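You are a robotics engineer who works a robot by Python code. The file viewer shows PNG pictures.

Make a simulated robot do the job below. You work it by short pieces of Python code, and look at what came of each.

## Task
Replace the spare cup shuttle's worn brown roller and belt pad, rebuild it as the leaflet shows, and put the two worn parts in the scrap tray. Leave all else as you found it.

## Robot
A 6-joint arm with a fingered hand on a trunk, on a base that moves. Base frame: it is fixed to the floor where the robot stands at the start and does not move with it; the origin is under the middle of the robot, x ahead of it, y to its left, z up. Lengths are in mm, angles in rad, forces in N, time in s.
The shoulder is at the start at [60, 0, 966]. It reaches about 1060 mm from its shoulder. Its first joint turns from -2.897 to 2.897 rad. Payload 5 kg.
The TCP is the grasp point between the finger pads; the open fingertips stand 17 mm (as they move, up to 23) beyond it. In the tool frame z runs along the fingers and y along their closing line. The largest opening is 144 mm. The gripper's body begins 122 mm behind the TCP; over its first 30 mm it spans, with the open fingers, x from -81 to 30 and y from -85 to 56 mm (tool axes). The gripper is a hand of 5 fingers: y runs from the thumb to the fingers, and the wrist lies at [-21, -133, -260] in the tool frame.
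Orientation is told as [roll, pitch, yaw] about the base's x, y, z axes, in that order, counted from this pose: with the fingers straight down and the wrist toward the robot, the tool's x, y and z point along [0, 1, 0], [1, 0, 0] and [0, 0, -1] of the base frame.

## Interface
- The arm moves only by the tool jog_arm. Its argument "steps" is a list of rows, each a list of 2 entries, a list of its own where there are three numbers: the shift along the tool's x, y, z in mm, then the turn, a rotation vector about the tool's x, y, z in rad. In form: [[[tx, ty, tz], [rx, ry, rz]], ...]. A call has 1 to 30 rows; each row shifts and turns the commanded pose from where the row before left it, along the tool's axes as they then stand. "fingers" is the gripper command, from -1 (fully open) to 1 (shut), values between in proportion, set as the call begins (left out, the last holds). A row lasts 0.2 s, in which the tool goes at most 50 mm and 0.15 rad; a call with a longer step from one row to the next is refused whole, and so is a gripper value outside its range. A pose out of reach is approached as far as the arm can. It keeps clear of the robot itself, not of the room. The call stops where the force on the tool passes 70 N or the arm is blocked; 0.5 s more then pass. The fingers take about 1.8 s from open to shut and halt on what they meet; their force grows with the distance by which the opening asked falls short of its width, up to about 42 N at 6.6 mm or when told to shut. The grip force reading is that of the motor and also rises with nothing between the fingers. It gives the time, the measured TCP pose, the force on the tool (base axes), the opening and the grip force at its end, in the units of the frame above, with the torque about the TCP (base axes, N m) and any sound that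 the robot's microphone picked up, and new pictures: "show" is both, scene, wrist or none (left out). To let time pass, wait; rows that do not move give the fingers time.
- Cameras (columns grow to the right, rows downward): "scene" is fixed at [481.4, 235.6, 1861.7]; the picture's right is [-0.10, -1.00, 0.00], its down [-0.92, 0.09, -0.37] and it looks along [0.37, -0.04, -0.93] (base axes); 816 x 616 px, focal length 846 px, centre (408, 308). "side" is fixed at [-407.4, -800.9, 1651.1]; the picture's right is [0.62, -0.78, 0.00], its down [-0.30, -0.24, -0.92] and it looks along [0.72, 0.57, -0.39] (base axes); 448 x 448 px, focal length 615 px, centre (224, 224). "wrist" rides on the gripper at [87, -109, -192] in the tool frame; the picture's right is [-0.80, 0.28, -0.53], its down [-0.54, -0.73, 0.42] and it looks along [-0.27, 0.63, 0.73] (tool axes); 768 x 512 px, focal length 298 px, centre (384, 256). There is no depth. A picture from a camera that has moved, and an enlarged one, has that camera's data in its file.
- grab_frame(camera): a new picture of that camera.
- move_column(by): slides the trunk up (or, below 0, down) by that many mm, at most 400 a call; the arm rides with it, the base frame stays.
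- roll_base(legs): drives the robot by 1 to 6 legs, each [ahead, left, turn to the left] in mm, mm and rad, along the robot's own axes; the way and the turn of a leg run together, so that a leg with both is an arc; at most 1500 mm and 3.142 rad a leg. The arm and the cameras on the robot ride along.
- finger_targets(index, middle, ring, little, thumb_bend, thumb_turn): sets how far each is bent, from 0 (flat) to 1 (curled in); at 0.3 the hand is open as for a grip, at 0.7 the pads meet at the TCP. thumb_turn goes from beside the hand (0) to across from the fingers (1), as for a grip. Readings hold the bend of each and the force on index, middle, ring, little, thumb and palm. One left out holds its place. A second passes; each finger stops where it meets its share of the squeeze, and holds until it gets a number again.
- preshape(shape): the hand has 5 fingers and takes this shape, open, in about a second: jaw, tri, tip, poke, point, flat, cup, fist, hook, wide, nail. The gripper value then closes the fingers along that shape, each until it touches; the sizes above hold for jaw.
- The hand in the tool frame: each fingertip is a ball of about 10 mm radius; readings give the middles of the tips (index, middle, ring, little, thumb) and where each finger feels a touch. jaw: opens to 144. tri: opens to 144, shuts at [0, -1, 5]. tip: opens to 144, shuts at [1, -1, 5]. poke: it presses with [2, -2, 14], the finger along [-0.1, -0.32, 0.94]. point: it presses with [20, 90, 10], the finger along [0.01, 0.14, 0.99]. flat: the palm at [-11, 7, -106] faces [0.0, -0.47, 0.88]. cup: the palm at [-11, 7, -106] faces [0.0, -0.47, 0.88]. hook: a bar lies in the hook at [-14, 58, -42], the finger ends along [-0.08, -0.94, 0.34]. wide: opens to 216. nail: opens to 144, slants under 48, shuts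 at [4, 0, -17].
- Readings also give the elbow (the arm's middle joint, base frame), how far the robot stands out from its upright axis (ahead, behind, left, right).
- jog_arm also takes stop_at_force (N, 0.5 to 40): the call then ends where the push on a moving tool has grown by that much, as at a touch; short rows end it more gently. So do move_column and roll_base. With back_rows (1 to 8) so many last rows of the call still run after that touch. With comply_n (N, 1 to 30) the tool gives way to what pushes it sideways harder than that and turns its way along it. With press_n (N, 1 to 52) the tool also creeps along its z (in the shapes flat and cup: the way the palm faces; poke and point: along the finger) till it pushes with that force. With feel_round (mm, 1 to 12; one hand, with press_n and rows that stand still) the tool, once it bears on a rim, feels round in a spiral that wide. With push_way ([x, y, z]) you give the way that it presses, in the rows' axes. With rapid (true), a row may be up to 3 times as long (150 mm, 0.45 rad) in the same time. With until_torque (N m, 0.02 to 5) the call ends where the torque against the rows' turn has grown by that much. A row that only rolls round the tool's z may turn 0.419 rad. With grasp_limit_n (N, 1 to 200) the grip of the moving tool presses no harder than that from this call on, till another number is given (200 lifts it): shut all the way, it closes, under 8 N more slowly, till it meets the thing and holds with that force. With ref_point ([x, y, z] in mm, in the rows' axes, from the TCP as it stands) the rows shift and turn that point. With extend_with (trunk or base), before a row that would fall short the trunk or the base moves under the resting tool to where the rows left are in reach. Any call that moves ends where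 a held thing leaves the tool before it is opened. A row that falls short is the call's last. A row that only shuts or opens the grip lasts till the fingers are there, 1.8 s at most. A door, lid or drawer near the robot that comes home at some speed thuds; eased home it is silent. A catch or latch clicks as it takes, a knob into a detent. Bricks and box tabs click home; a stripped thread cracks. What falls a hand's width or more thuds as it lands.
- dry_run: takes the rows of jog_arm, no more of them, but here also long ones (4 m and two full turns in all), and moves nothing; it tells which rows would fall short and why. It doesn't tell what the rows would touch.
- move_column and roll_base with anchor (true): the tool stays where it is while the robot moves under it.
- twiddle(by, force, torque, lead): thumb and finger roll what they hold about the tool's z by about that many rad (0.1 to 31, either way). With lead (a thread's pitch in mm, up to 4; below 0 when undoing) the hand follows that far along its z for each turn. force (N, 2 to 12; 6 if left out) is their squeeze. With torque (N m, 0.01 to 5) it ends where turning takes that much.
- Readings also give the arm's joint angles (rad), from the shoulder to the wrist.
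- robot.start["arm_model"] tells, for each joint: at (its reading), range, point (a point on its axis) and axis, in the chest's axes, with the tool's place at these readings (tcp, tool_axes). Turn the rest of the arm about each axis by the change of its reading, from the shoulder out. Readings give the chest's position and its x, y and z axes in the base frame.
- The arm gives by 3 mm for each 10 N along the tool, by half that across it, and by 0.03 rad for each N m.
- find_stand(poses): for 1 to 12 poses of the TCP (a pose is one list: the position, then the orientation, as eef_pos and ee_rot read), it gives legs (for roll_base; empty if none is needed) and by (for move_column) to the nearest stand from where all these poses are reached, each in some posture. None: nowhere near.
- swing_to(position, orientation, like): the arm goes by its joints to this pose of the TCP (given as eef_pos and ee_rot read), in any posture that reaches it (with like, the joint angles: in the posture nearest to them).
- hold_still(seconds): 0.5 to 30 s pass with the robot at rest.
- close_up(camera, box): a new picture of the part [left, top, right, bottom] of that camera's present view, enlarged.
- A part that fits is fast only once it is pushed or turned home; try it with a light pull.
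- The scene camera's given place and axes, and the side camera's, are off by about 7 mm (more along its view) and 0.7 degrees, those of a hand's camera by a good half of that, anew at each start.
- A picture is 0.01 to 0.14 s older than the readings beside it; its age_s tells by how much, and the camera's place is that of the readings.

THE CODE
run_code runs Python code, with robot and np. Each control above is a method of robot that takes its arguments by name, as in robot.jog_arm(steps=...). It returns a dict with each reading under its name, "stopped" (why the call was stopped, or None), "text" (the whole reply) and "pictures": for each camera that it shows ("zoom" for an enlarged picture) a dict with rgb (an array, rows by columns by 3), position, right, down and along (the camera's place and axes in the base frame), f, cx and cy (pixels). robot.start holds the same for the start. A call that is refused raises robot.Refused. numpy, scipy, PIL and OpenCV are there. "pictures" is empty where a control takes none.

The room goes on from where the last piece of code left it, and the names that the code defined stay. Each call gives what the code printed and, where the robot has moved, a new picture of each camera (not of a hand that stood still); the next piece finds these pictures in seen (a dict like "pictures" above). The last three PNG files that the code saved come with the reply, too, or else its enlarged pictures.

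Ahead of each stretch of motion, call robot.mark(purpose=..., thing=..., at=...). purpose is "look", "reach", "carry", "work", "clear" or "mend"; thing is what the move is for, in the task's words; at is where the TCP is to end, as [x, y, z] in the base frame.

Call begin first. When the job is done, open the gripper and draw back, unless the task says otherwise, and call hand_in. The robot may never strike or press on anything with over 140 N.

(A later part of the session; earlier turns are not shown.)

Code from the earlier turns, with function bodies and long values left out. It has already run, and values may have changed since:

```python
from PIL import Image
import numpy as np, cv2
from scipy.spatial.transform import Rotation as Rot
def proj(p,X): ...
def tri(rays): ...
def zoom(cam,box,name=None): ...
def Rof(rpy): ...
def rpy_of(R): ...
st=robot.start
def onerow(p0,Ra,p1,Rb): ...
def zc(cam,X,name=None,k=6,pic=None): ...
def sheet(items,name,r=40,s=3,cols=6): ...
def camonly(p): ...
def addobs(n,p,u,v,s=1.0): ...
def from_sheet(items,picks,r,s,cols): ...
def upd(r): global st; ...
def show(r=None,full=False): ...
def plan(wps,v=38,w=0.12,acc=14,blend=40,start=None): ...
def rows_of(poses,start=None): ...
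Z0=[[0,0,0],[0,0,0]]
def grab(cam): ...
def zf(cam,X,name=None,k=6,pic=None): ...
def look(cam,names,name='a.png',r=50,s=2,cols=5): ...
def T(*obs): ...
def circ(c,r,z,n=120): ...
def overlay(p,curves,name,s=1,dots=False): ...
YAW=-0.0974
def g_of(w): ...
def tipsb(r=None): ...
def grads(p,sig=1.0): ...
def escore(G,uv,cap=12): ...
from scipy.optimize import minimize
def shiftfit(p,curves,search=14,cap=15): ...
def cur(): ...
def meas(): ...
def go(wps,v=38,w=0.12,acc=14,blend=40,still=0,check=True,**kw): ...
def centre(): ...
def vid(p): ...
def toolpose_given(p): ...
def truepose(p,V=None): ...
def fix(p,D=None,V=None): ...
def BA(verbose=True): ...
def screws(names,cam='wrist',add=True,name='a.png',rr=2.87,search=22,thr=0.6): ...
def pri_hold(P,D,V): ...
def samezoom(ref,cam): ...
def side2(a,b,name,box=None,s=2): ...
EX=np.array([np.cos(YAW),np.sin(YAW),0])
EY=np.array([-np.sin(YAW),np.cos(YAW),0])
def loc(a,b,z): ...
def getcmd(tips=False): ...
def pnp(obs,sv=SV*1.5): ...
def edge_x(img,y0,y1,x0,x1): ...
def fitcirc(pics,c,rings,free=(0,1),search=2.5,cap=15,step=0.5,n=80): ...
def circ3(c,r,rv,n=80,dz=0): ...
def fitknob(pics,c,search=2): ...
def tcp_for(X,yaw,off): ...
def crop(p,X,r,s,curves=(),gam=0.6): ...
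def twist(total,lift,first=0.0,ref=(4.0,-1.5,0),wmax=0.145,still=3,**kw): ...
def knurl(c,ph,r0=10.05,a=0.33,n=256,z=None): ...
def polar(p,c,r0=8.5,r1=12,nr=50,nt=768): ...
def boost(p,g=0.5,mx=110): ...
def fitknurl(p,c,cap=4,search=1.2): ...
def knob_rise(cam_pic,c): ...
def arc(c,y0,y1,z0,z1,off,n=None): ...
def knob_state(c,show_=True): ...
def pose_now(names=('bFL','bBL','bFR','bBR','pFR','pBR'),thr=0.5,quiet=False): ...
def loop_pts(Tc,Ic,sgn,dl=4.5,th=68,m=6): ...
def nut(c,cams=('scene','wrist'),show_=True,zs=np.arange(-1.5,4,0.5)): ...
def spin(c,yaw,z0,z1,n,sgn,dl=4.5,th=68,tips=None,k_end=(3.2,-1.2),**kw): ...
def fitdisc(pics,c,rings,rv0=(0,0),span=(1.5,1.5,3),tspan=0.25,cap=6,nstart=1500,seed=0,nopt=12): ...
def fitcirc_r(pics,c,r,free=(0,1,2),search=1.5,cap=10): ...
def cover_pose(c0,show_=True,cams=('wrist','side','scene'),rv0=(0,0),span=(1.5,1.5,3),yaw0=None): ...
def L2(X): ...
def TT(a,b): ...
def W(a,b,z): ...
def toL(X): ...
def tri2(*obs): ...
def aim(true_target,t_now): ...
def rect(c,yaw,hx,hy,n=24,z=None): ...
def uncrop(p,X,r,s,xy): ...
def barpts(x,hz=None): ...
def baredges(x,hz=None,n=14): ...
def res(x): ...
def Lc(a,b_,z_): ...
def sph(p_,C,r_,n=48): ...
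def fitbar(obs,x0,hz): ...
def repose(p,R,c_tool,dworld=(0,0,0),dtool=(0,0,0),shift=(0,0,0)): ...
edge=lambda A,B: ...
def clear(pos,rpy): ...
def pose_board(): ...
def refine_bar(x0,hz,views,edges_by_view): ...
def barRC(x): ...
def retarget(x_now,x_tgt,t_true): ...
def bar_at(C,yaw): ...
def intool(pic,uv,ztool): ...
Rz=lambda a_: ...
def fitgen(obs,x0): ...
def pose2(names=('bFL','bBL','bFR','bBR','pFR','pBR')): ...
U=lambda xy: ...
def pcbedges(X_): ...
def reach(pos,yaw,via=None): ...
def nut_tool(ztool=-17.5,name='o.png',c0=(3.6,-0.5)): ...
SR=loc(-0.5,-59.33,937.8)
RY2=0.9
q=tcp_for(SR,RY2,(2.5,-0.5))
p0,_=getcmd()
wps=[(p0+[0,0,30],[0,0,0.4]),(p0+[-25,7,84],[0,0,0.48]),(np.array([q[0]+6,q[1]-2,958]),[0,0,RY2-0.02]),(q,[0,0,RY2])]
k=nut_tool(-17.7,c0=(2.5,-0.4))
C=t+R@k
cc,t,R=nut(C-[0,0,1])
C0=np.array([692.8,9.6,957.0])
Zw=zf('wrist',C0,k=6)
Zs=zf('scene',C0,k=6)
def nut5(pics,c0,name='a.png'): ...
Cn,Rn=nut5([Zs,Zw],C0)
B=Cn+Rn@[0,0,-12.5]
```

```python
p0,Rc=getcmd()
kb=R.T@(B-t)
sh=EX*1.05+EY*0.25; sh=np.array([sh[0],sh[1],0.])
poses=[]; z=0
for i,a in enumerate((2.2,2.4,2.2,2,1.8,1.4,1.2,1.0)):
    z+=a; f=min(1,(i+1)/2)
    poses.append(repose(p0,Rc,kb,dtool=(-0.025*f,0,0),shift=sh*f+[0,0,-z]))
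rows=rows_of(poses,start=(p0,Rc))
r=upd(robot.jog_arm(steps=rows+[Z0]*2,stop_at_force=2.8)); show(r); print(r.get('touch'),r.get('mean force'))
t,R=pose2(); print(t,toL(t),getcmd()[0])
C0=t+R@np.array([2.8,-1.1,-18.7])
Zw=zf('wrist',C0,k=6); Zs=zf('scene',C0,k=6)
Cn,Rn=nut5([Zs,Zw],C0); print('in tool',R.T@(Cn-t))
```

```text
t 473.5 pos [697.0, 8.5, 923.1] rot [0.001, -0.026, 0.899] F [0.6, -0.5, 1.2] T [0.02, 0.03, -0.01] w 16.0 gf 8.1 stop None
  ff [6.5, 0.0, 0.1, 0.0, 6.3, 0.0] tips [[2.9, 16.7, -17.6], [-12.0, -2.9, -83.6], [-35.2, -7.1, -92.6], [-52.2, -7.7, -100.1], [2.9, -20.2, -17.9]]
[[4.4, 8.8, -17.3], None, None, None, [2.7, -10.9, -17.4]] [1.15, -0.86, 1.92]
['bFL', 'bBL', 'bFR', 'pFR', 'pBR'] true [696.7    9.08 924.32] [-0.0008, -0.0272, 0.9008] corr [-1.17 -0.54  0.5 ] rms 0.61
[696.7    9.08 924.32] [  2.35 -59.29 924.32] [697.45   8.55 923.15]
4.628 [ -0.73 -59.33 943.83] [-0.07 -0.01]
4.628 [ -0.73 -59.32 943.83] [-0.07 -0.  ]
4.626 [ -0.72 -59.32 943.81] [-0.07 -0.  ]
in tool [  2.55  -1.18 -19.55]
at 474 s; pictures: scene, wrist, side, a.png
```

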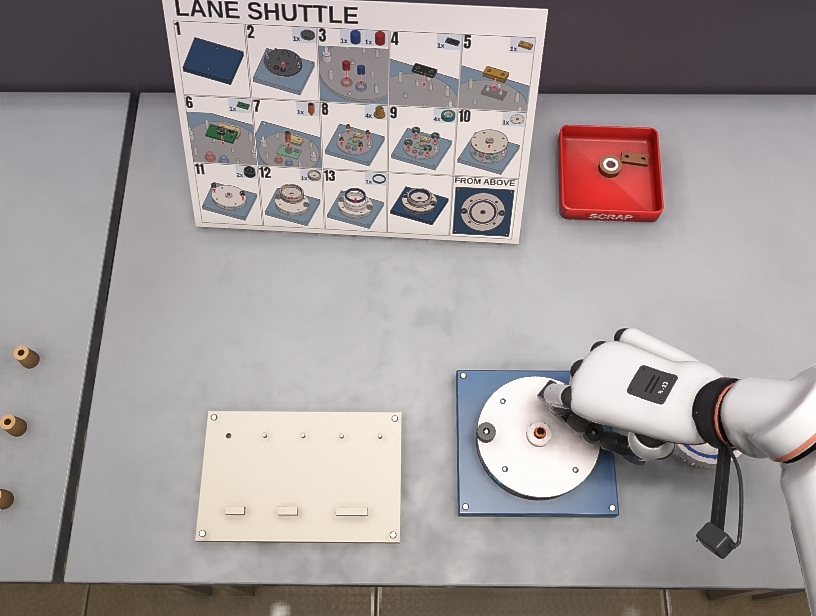

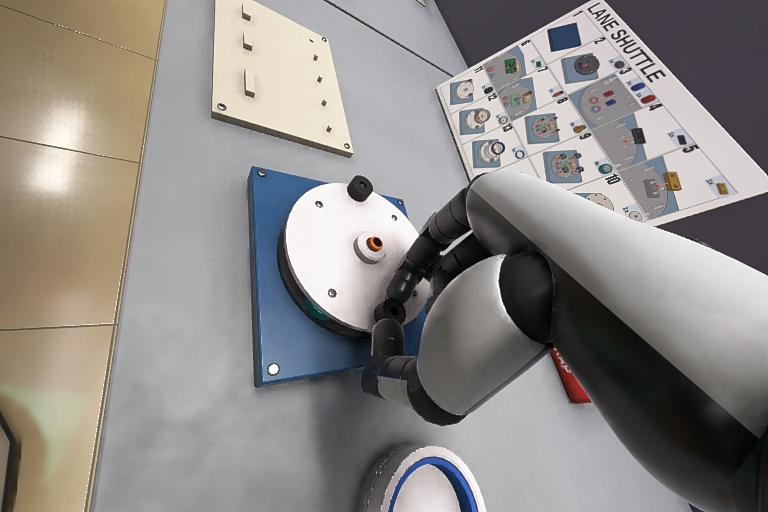

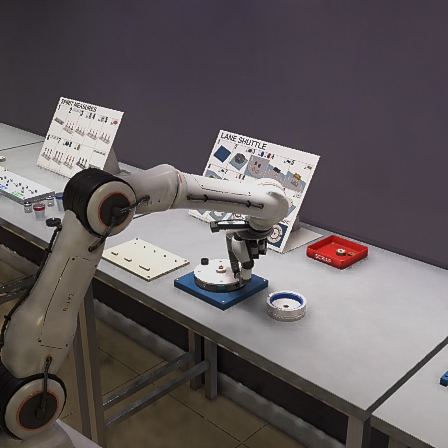

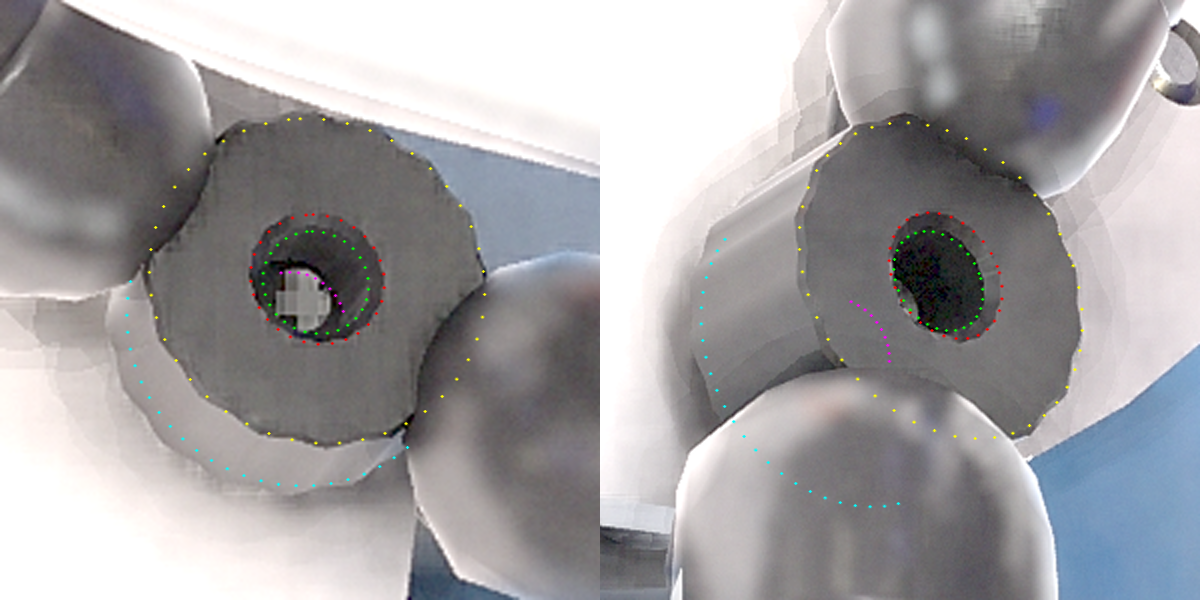

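```python
robot.mark(purpose='work',thing='right thumb nut',at=[695,7,922])
p0,Rc=getcmd()
kc=np.array([2.55,-1.1,-12.0]); Cc=p0+Rc@kc
SY2=0.2
wgt=np.cumsum([.55,1,1,1,1,.55]); wgt/=wgt[-1]
dR=Rot.from_matrix(Rof([0,0,SY2])@Rc.T).as_rotvec()
poses=[]
for f in wgt:
    Rq=Rot.from_rotvec(dR*f).as_matrix()@Rc
    poses.append((Cc+np.array([0.2,-0.15,-0.3])*f-Rq@kc,Rq))
rows=rows_of(poses,start=(p0,Rc))
r=upd(robot.jog_arm(steps=rows+[Z0],stop_at_force=9)); show(r); print(r.get('touch'),r.get('mean force'))
if not r['stopped']:
    r=upd(robot.jog_arm(steps=[Z0]*5,fingers=g_of(23))); show(r); print(r.get('touch'))
cc,t,R=nut(loc(-0.5,-59.35,942.5),cams=('scene','wrist'))
print(toL(cc),getcmd()[0])
```

```text
t 475.1 pos [696.3, 6.8, 923.2] rot [0.01, 0.003, 0.198] F [-2.1, -1.4, 2.4] T [0.03, -0.04, 0.03] w 16.0 gf 7.9 stop None
  ff [5.8, 0.0, 0.0, 0.1, 8.2, 0.0] tips [[4.5, 15.8, -16.6], [-12.0, -2.9, -83.6], [-35.5, -6.0, -92.5], [-52.0, -7.9, -101.7], [2.9, -20.2, -17.9]]
[[4.3, 8.5, -17.4], None, None, None, [3.0, -11.8, -17.7]] None
t 477.0 pos [696.1, 7.9, 922.3] rot [0.003, 0.001, 0.201] F [-0.2, -0.6, -1.0] T [0.01, 0.0, -0.01] w 23.2 gf 0.1 stop None
  ff [0.0, 0.0, 0.0, 0.1, 0.5, 0.1] tips [[2.8, 22.8, -15.9], [-12.8, -3.7, -71.0], [-35.5, -10.1, -82.0], [-52.4, -10.6, -90.9], [3.6, -22.7, -17.2]]
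[None, None, None, None, [3.9, -12.6, -17.5]]
['bFL', 'bBL', 'bFR', 'bBR', 'pBR'] true [697.19   7.84 923.35] [0.0013, 0.005, 0.2003] corr [-0.3   0.33  0.49] rms 1.1
nut [694.29   9.65 944.3 ] 0.66 in tool [  2.38  -2.59 -20.93]
[ -0.1  -58.96 944.3 ] [696.2    6.55 923.  ]
at 477 s; pictures: scene, wrist, side, a.png
```

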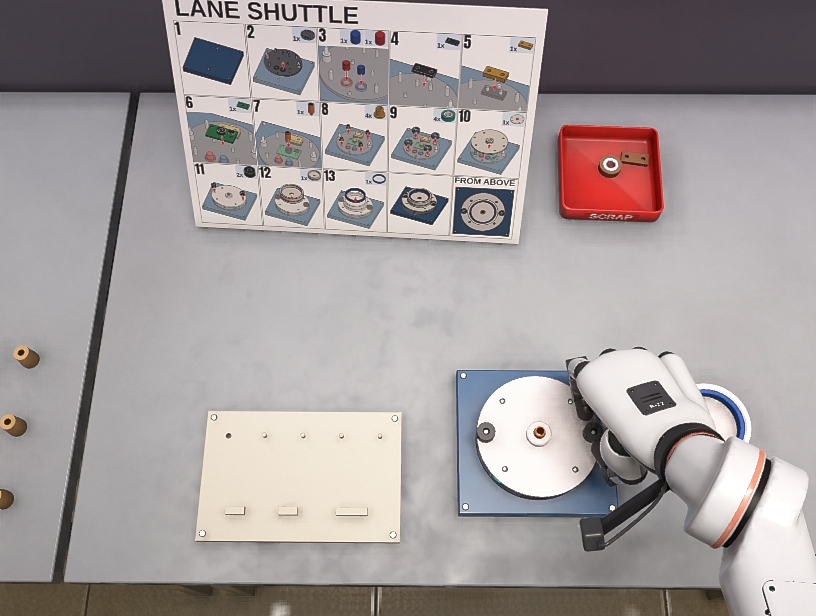

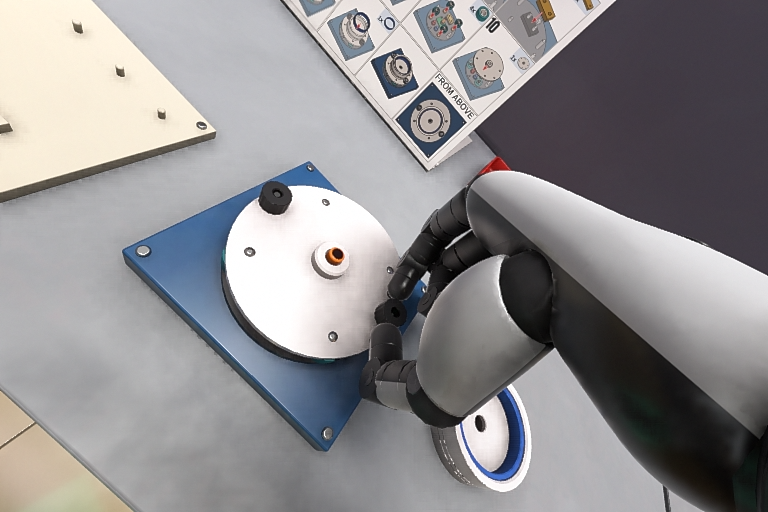

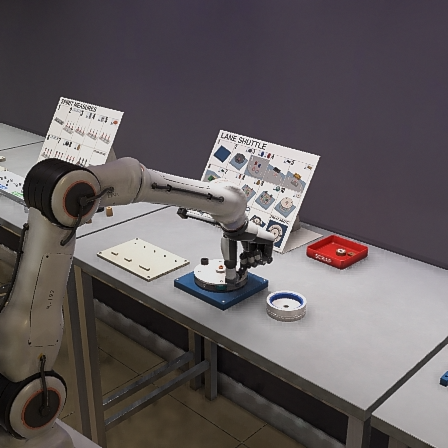

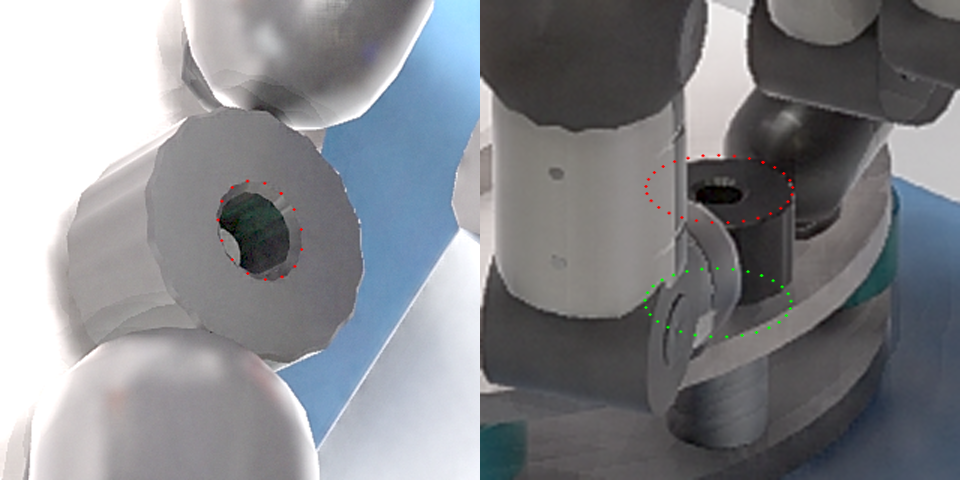

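```python
axR=np.array([*loc(-0.4,-59.35,0)[:2],0.])
r=spin(axR,SY2,923.1,922.4,2,-1)
cc,t,R=nut(loc(-0.4,-59.35,942.0),cams=('scene','wrist')); print(toL(cc))
if cc[2]<943.7:
    r=spin(axR,SY2,922.3,921.9,2,-1)
    cc,t,R=nut(loc(-0.4,-59.35,940.5),cams=('scene','wrist')); print(toL(cc))
    if 940.9<cc[2]<942.8:
        r=spin(axR,SY2,921.9,921.7,2,-1)
        cc,t,R=nut(loc(-0.4,-59.35,939.5),cams=('scene','wrist')); print(toL(cc),getcmd()[0])
print(knob_rise(zf('wrist',cc,k=6),cc),knob_rise(zf('scene',cc,k=6),cc))
```

```text
t 483.5 pos [695.1, 7.1, 923.4] rot [0.003, 0.002, 0.201] F [1.6, -0.1, 0.4] T [-0.03, 0.02, -0.01] w 21.5 gf 0.1 stop None
  ff [0.8, 0.0, 0.0, 0.0, 0.1, 0.1] tips [[3.9, 19.9, -17.3], [-13.1, -5.5, -66.3], [-34.8, -10.2, -79.2], [-51.6, -12.6, -88.2], [3.6, -22.7, -17.2]]
['bFL', 'bBL', 'bFR', 'pBR'] true [694.77   7.   923.7 ] [0.0026, 0.0073, 0.2] corr [-0.31  0.71  0.69] rms 0.36
nut [694.27   9.64 942.74] 0.65 in tool [  2.74  -0.11 -19.03]
[ -0.13 -58.97 942.74]
t 490.0 pos [695.7, 7.9, 921.5] rot [0.003, 0.002, 0.201] F [0.2, -0.5, -0.1] T [-0.01, 0.02, -0.04] w 22.0 gf 0.1 stop None
  ff [0.1, 0.0, 0.0, 0.1, 0.0, 0.1] tips [[3.9, 19.9, -17.3], [-13.1, -5.5, -66.3], [-34.8, -10.2, -79.2], [-51.6, -12.6, -88.2], [2.6, -21.5, -17.9]]
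['bFL', 'bBL', 'bFR', 'pBR'] true [695.28   8.19 922.74] [0.003, 0.007, 0.2007] corr [-0.37  0.16  0.77] rms 0.27
nut [694.1    9.51 941.71] 0.66 in tool [  1.58  -1.03 -18.96]
[ -0.28 -59.12 941.71]
t 496.5 pos [695.3, 8.3, 921.2] rot [0.003, 0.002, 0.201] F [-0.6, -0.2, -0.5] T [-0.01, -0.01, -0.03] w 21.6 gf 0.0 stop None
  ff [0.3, 0.0, 0.0, 0.1, 0.0, 0.0] tips [[3.8, 18.9, -17.6], [-13.1, -5.5, -66.3], [-34.8, -10.2, -79.2], [-51.6, -12.6, -88.2], [3.9, -23.0, -18.1]]
['bFL', 'bBL', 'bFR', 'pBR'] true [694.93   8.51 922.68] [0.0017, 0.0064, 0.2003] corr [-0.27  0.1   1.04] rms 0.76
nut [693.81   9.39 940.86] 0.66 in tool [  1.12  -1.04 -18.18]
[ -0.56 -59.26 940.86] [695.75   6.6  922.  ]
(array([693.83,   9.39, 940.86]), 2.68, 0.02, np.float64(0.75), np.float64(0.82)) (array([693.77,   9.45, 940.86]), 2.64, 0.05, np.float64(0.8), np.float64(0.99))
at 496 s; pictures: scene, wrist, side, a.png
```

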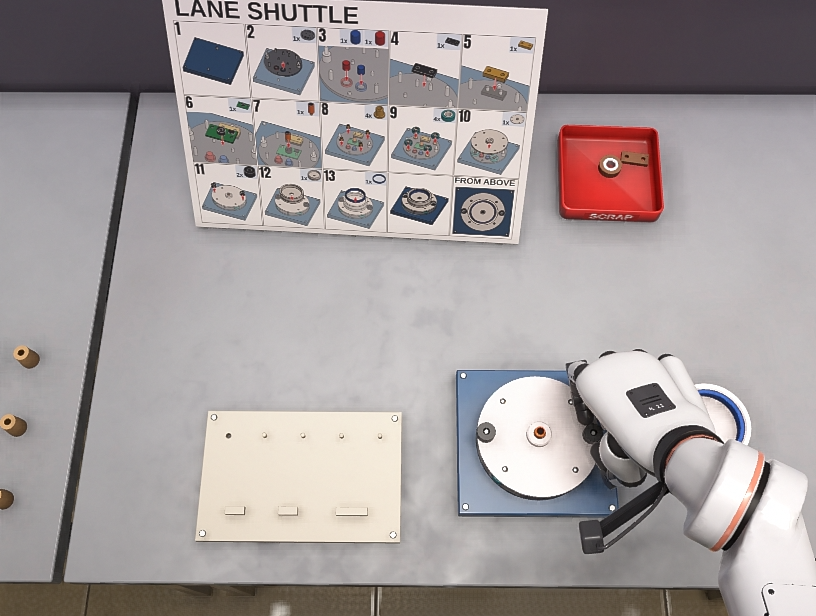

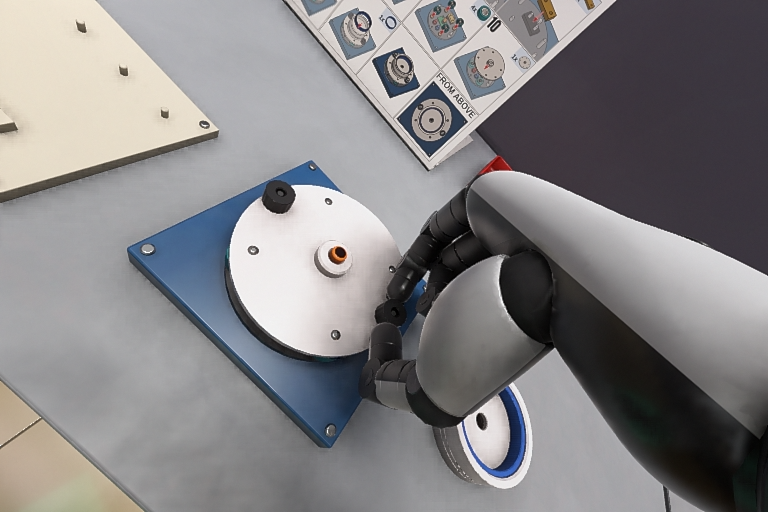

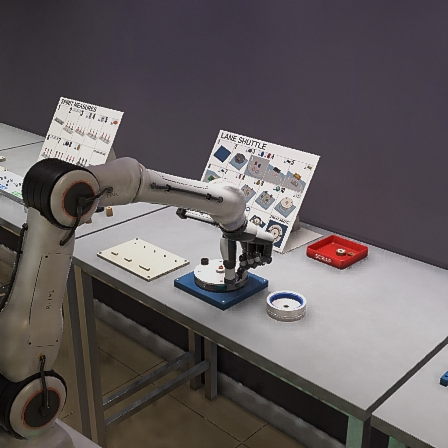

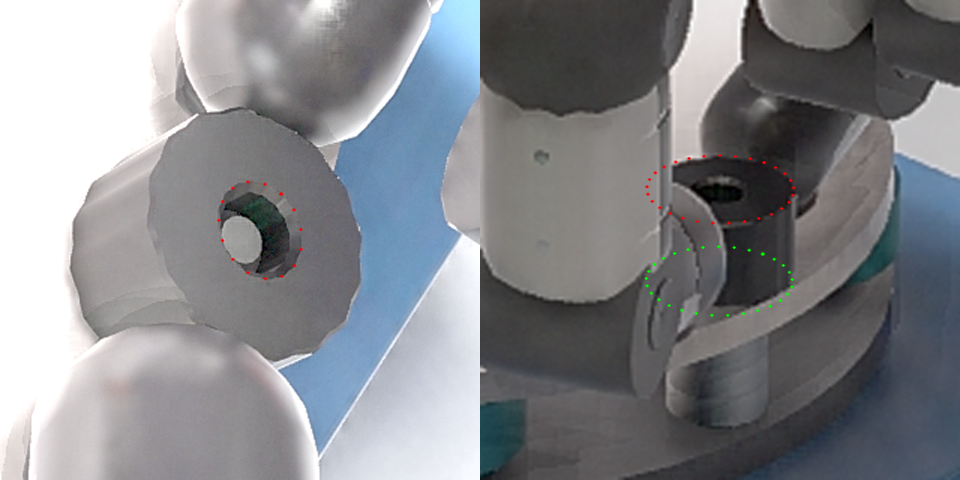

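```python
r=spin(axR,SY2,921.7,921.5,2,-1)
cc,t,R=nut(loc(-0.4,-59.35,938.5),cams=('scene','wrist')); print(toL(cc),getcmd()[0])
zw=zf('wrist',cc,k=6); zs=zf('scene',cc,k=6)
print(knob_rise(zw,cc),knob_rise(zs,cc)); print(fitknurl(zw,cc,search=0.6),fitknurl(zs,cc,search=0.6))
```

```text
t 503.0 pos [696.1, 7.9, 921.7] rot [0.003, 0.002, 0.201] F [0.3, -0.8, -0.9] T [0.03, 0.0, -0.01] w 21.3 gf 0.0 stop None
  ff [0.2, 0.0, 0.0, 0.0, 0.1, 0.0] tips [[3.8, 18.9, -17.6], [-13.1, -5.5, -66.3], [-34.8, -10.2, -79.2], [-51.6, -12.6, -88.2], [3.9, -23.0, -18.1]]
['bFL', 'bBL', 'bFR', 'pBR'] true [695.65   8.25 923.07] [0.0018, 0.0059, 0.2006] corr [-0.36  0.21  0.93] rms 0.74
nut [694.     9.49 939.79] 0.66 in tool [  1.57  -1.47 -16.71]
[ -0.37 -59.14 939.79] [695.75   6.6  922.  ]
(array([693.98,   9.49, 939.79]), 1.91, 0.05, np.float64(0.76), np.float64(0.94)) (array([694.02,   9.52, 939.79]), 2.01, 0.2, np.float64(0.82), np.float64(0.95))
(array([694.  ,   9.49, 939.79]), np.float64(0.175570134999313), np.float64(1.7050684758860593)) (array([693.85,   9.49, 939.79]), np.float64(0.15072230725907126), np.float64(2.1195224590306636))
at 503 s; pictures: scene, wrist, side, a.png
```

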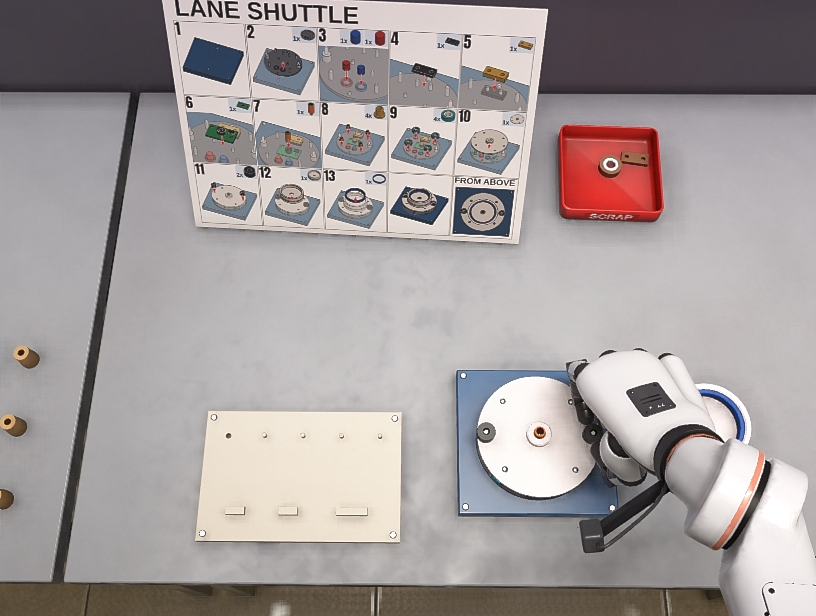

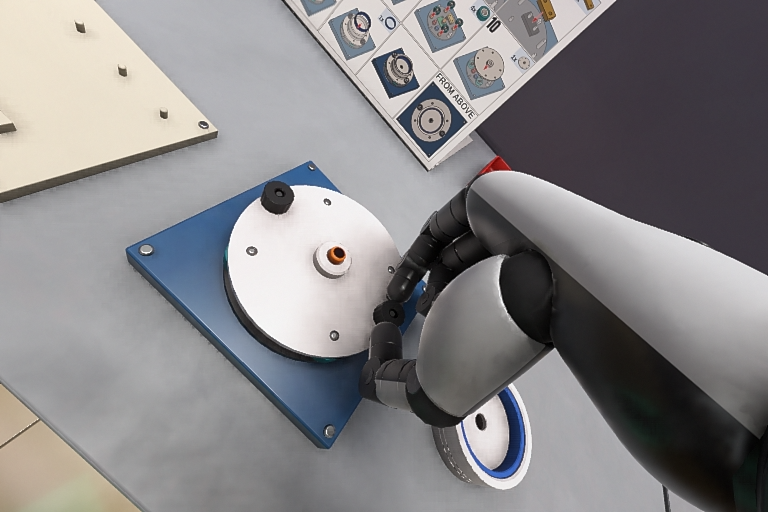

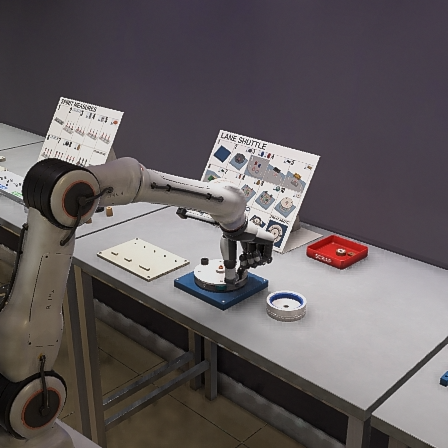

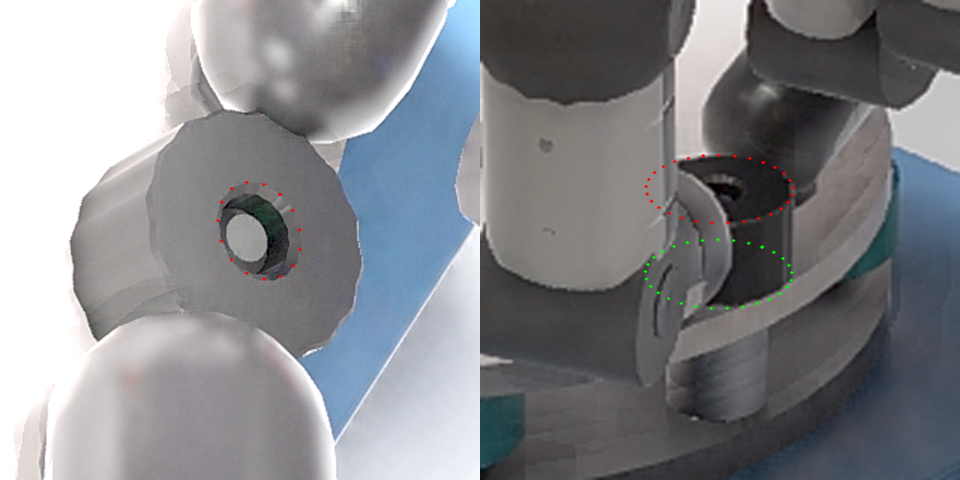

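```python
r=upd(robot.jog_arm(steps=[[[-1.3,-0.2,0.6],[0,0,0]]]+[Z0]*7,fingers=1,grasp_limit_n=13)); show(r); print(r.get('touch'),r.get('mean force'))
cc,t,R=nut(loc(-0.4,-59.35,938.5),cams=('scene','wrist'),show_=False); k=R.T@(cc-t)
if 1.8<k[0]<5.2 and r['grip_force']>4:
    rows=[[[0,0,0.0],[0,0,a]] for a in [0.05]+[0.08]*10+[0.05]]
    print(robot.dry_run(steps=rows)['text'][:30])
    r=upd(robot.jog_arm(steps=rows+[Z0]*2,ref_point=[float(k[0]),float(k[1]),0],until_torque=0.12)); show(r); print(r.get('touch'),r.get('mean force'),r.get('sound'))
    cc,t,R=nut(loc(-0.4,-59.35,938.5),cams=('side','wrist')); print(toL(cc),getcmd()[0])
    zw=zf('wrist',cc,'k1.png',k=6); c_,s_=fitcirc([boost(zw)],loc(-0.4,-59.35,939.5),[(4.05,0),(3.2,-0.85)],search=3,cap=6)
    print(knob_rise(zw,c_),fitknurl(zw,c_,search=0.4))
```

```text
t 504.7 pos [696.0, 5.4, 920.3] rot [0.003, 0.001, 0.201] F [-1.6, 0.9, 1.0] T [-0.01, -0.06, 0.01] w 15.8 gf 12.6 stop None
  ff [9.9, 0.1, 0.0, 0.0, 10.3, 0.1] tips [[4.8, 16.4, -15.5], [-12.1, -5.4, -81.3], [-36.5, -7.8, -91.9], [-52.1, -7.9, -99.9], [2.6, -18.9, -17.8]]
[[3.8, 9.8, -16.5], None, None, None, [4.0, -11.5, -18.3]] [-0.73, 0.91, 0.42]
['bFL', 'bBL', 'bFR', 'bBR', 'pBR'] true [695.52   6.62 922.  ] [0.002, 0.0054, 0.201] corr [-0.16  0.2   0.89] rms 0.37
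nut [694.44   9.32 939.71] 0.61 in tool [  2.9   -0.62 -17.7 ]
every row is in reach
fingerti
t 508.0 pos [693.2, 5.8, 921.0] rot [0.001, 0.001, -0.695] F [0.3, 0.4, 0.2] T [0.01, -0.03, 0.14] w 15.7 gf 13.3 stop stopped in row 14: the torque grew by the amount asked; the commanded pose is now the measured one
  ff [11.7, 0.0, 0.0, 0.1, 12.2, 0.0] tips [[4.5, 17.3, -16.4], [-11.9, -4.2, -84.1], [-36.1, -5.8, -92.9], [-52.0, -6.2, -101.0], [2.2, -18.9, -17.9]]
[[4.0, 9.6, -16.5], None, None, None, [3.1, -11.1, -18.3]] [-1.0, 0.05, 1.43] None
['bBL', 'bFR', 'bBR'] true [693.21   5.67 921.8 ] [0.0006, -0.0, -0.6925] corr [ 0.28 -0.42 -0.03] rms 0.19
nut [694.3    8.99 939.61] 0.62 in tool [  3.26  -1.28 -17.81]
[ -0.03 -59.62 939.61] [692.95   5.6  921.  ]
(array([694.29,   8.91, 939.5 ]), 1.9, -0.01, np.float64(0.7), np.float64(0.9)) (array([694.34,   9.01, 939.5 ]), np.float64(0.21671680577512553), np.float64(1.627280348713835))
at 508 s; pictures: scene, wrist, side, a.png, k1.png
```

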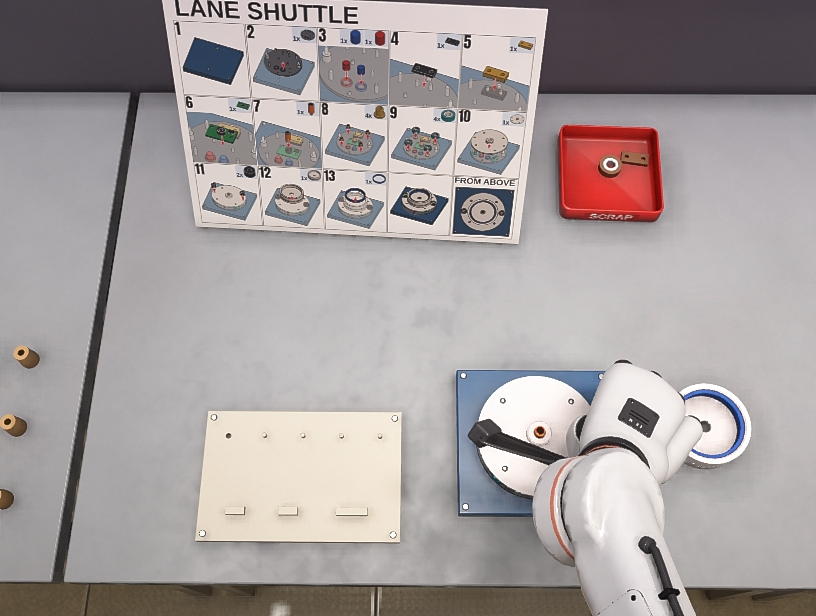

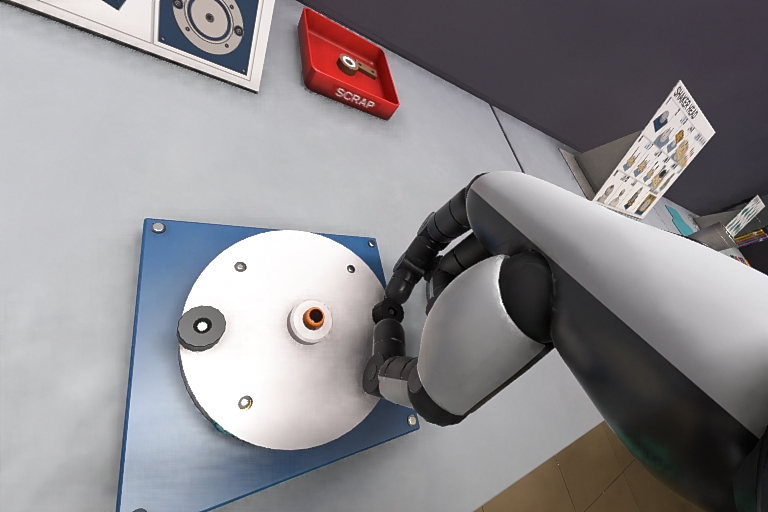

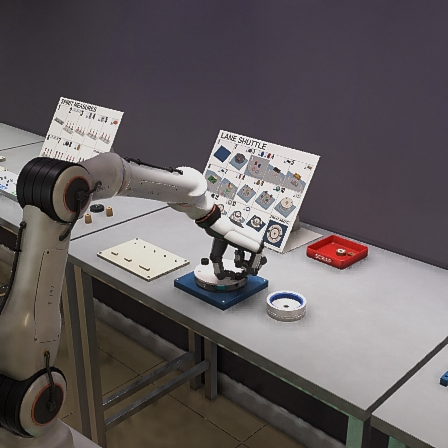

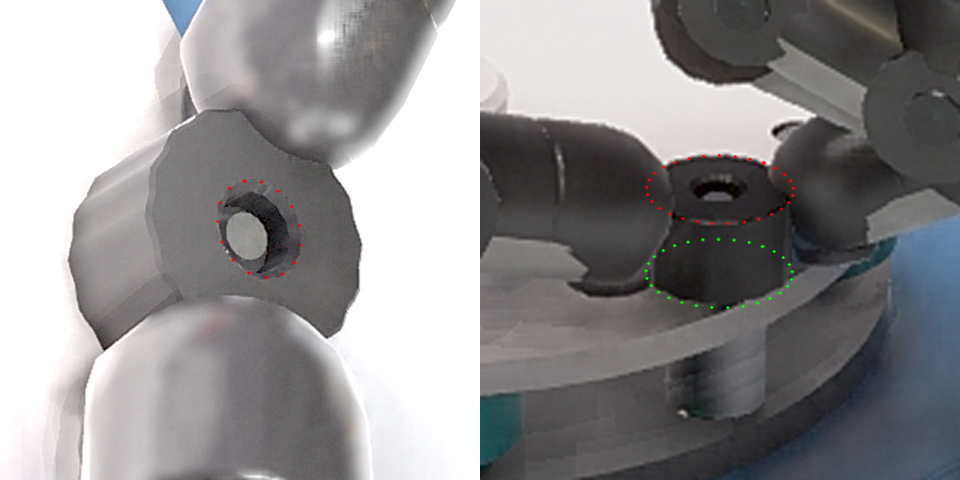

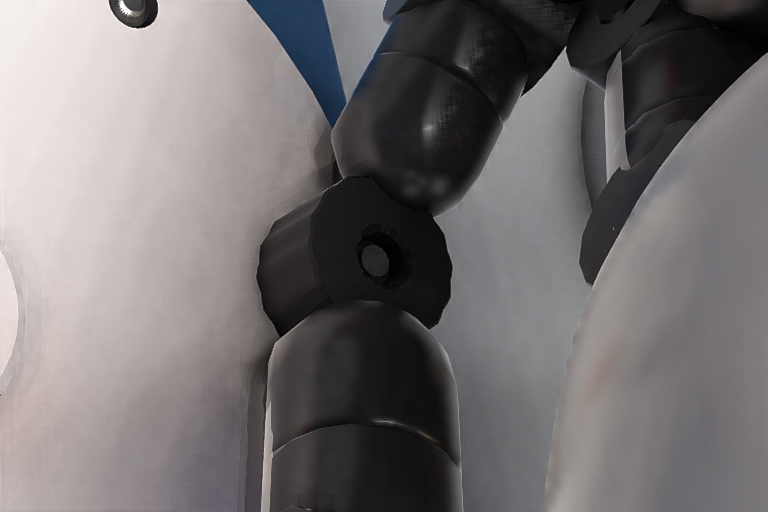

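```python
rows=[[[0,0,0.0],[0,0,a]] for a in [0.04,0.06,0.06,0.06,0.05,0.03]]
print(robot.dry_run(steps=rows)['text'][:30])
r=upd(robot.jog_arm(steps=rows+[Z0]*2,ref_point=[3.3,-1.2,0],until_torque=0.08)); show(r); print(r.get('touch'),r.get('mean force'),r.get('sound'))
t,R=pose2()
zw2=zf('wrist',cc,'k1.png',k=6); c_,s_=fitcirc([boost(zw2)],loc(-0.4,-59.35,939.5),[(4.05,0),(3.2,-0.85)],search=3,cap=6)
print(knob_rise(zw2,c_),fitknurl(zw2,c_,search=0.4))
zl=zf('wrist',loc(0,59.5,939.5),k=6); c_,s_=fitcirc([boost(zl)],loc(0,59.5,939.5),[(4.05,0),(3.2,-0.85)],search=3,cap=6); print('left',toL(c_),fitknurl(zl,c_,search=0.4))
```

```text
every row is in reach
fingerti
t 509.6 pos [690.3, 5.4, 920.7] rot [0.011, 0.001, -1.002] F [-6.3, -0.8, 2.1] T [0.03, -0.07, 0.12] w 15.6 gf 12.9 stop None
  ff [8.8, 0.0, 0.1, 0.0, 12.9, 0.1] tips [[4.4, 15.4, -16.5], [-11.9, -4.2, -84.1], [-36.1, -5.8, -92.9], [-52.0, -6.2, -101.0], [3.2, -19.9, -18.2]]
[[5.7, 8.6, -17.3], None, None, None, [6.2, -12.5, -17.0]] [-5.09, -1.47, 1.76] None
['bBL', 'bBR'] true [691.29   5.1  921.75] [0.0084, -0.001, -0.9986] corr [ 0.33 -2.07  1.55] rms 0.09
(array([694.71,   8.88, 939.5 ]), 2.21, 0.06, np.float64(0.6), np.float64(0.92)) (array([694.77,   9.21, 939.5 ]), np.float64(0.09810666608669531), np.float64(1.5669201314923917))
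left [  0.67  59.41 939.5 ] (array([706.6, 127.4, 939.5]), np.float64(0.07473555331391227), np.float64(2.2034119546778093))
at 510 s; pictures: scene, wrist, side, k1.png
```

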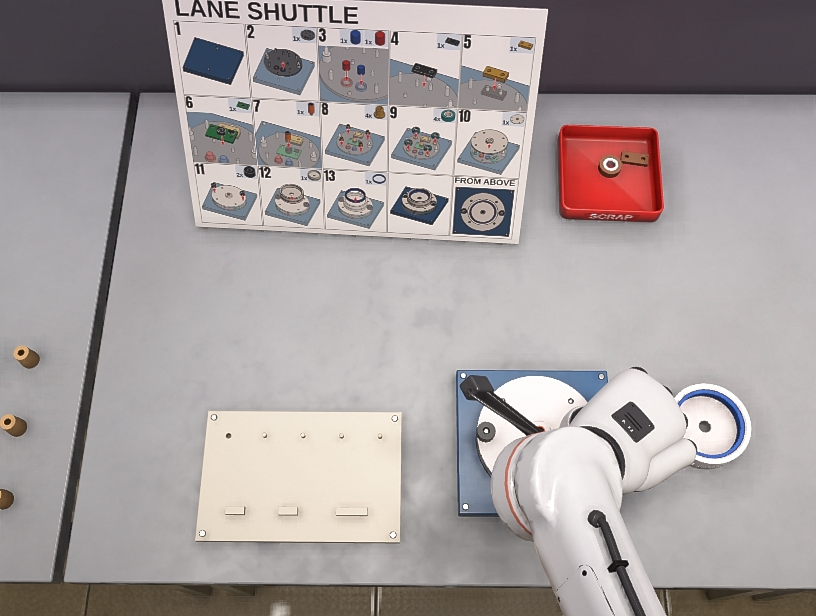

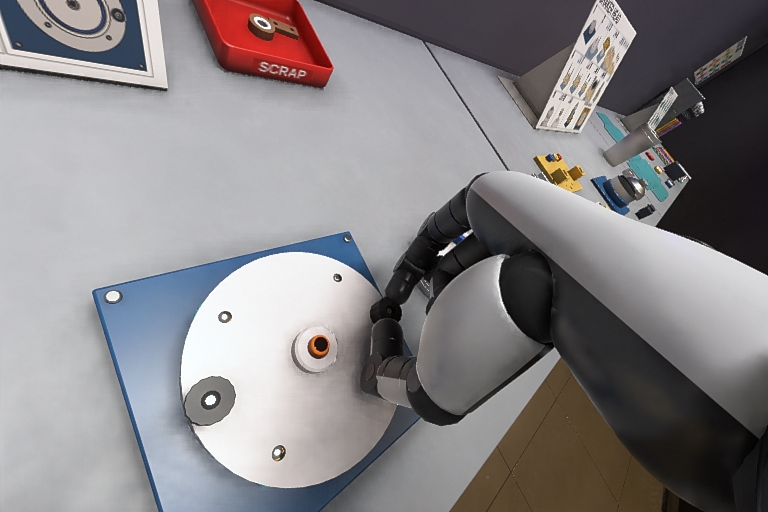

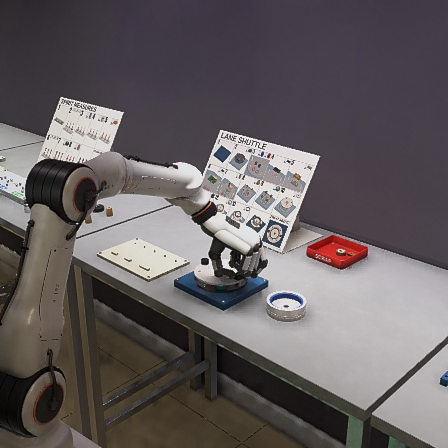

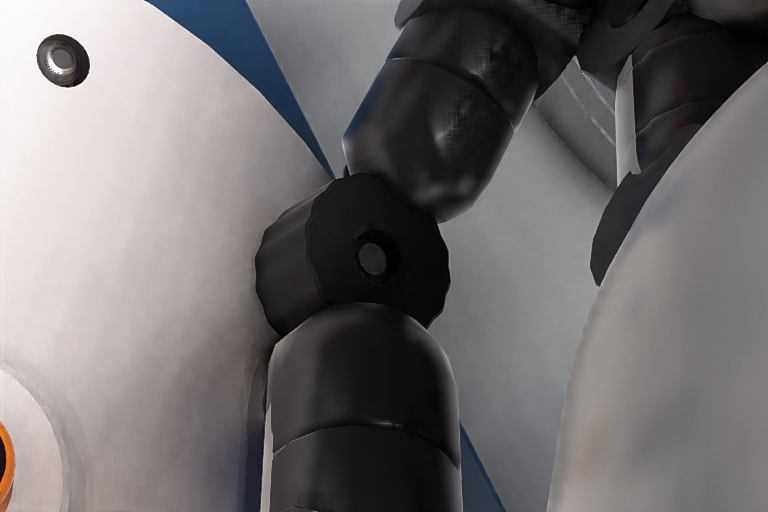

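```python
def kn(p,c,g=0.4,mx=70,cap=5):
    b=boost(p,g,mx); G=grads(b,1.2); F=fix(p)
    c_,s_=fitcirc([b],c,[(4.05,0),(3.2,-0.85),(10.1,-0.1)],search=2,cap=6)
    out=[]
    for ph in np.arange(16)*np.pi/8/16:
        def sc(x):
            cc=c_+np.array([x[0],x[1],0])
            return -(escore(G,proj(F,knurl(cc,YAW+ph,9.85+x[2],0.3)),cap)+escore(G,proj(F,knurl(cc,YAW+ph,10.2+x[2],0.3,z=cc[2]-0.45)),cap)+escore(G,proj(F,knurl(cc,YAW+ph,10.2+x[2],0.3,z=cc[2]-12.0)),cap)*0.7)
        s=minimize(sc,[0,0,0],method='Nelder-Mead',options=dict(initial_simplex=np.vstack([np.zeros(3),0.15*np.eye(3)]))); out.append((round(ph,3),round(-s.fun,3),s.x))
    print([(float(a),float(b_)) for a,b_,_ in out])
    ph,_,x=max(out,key=lambda a:a[1]); cc=c_+[x[0],x[1],0]
    t=YAW+ph+np.arange(16)*np.pi/8
    V=np.stack([cc[0]+(10.5+x[2])*np.cos(t),cc[1]+(10.5+x[2])*np.sin(t),np.full(16,cc[2]-0.45)],1)
    return ph,crop(b,cc-[0,0,4],130,3,[V,V-[0,0,11.6]],gam=1)
ph1,i1=kn(zw,loc(-0.2,-59.5,939.5)); ph2,i2=kn(zw2,loc(-0.2,-59.5,939.5)); print(ph1,ph2)
Image.fromarray(np.hstack([i1,i2])).save('a.png')
print(st["joints allow a turn about the tool's z of"])
```

```text
[(0.0, 1.297), (0.025, 1.283), (0.049, 1.286), (0.074, 1.295), (0.098, 1.297), (0.123, 1.321), (0.147, 1.346), (0.172, 1.362), (0.196, 1.373), (0.221, 1.387), (0.245, 1.387), (0.27, 1.38), (0.295, 1.377), (0.319, 1.364), (0.344, 1.344), (0.368, 1.322)]
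[(0.0, 1.414), (0.025, 1.438), (0.049, 1.457), (0.074, 1.476), (0.098, 1.487), (0.123, 1.479), (0.147, 1.459), (0.172, 1.448), (0.196, 1.434), (0.221, 1.417), (0.245, 1.412), (0.27, 1.404), (0.295, 1.394), (0.319, 1.386), (0.344, 1.39), (0.368, 1.399)]
0.221 0.098
[1.222, -0.873]
at 510 s; pictures: a.png
```

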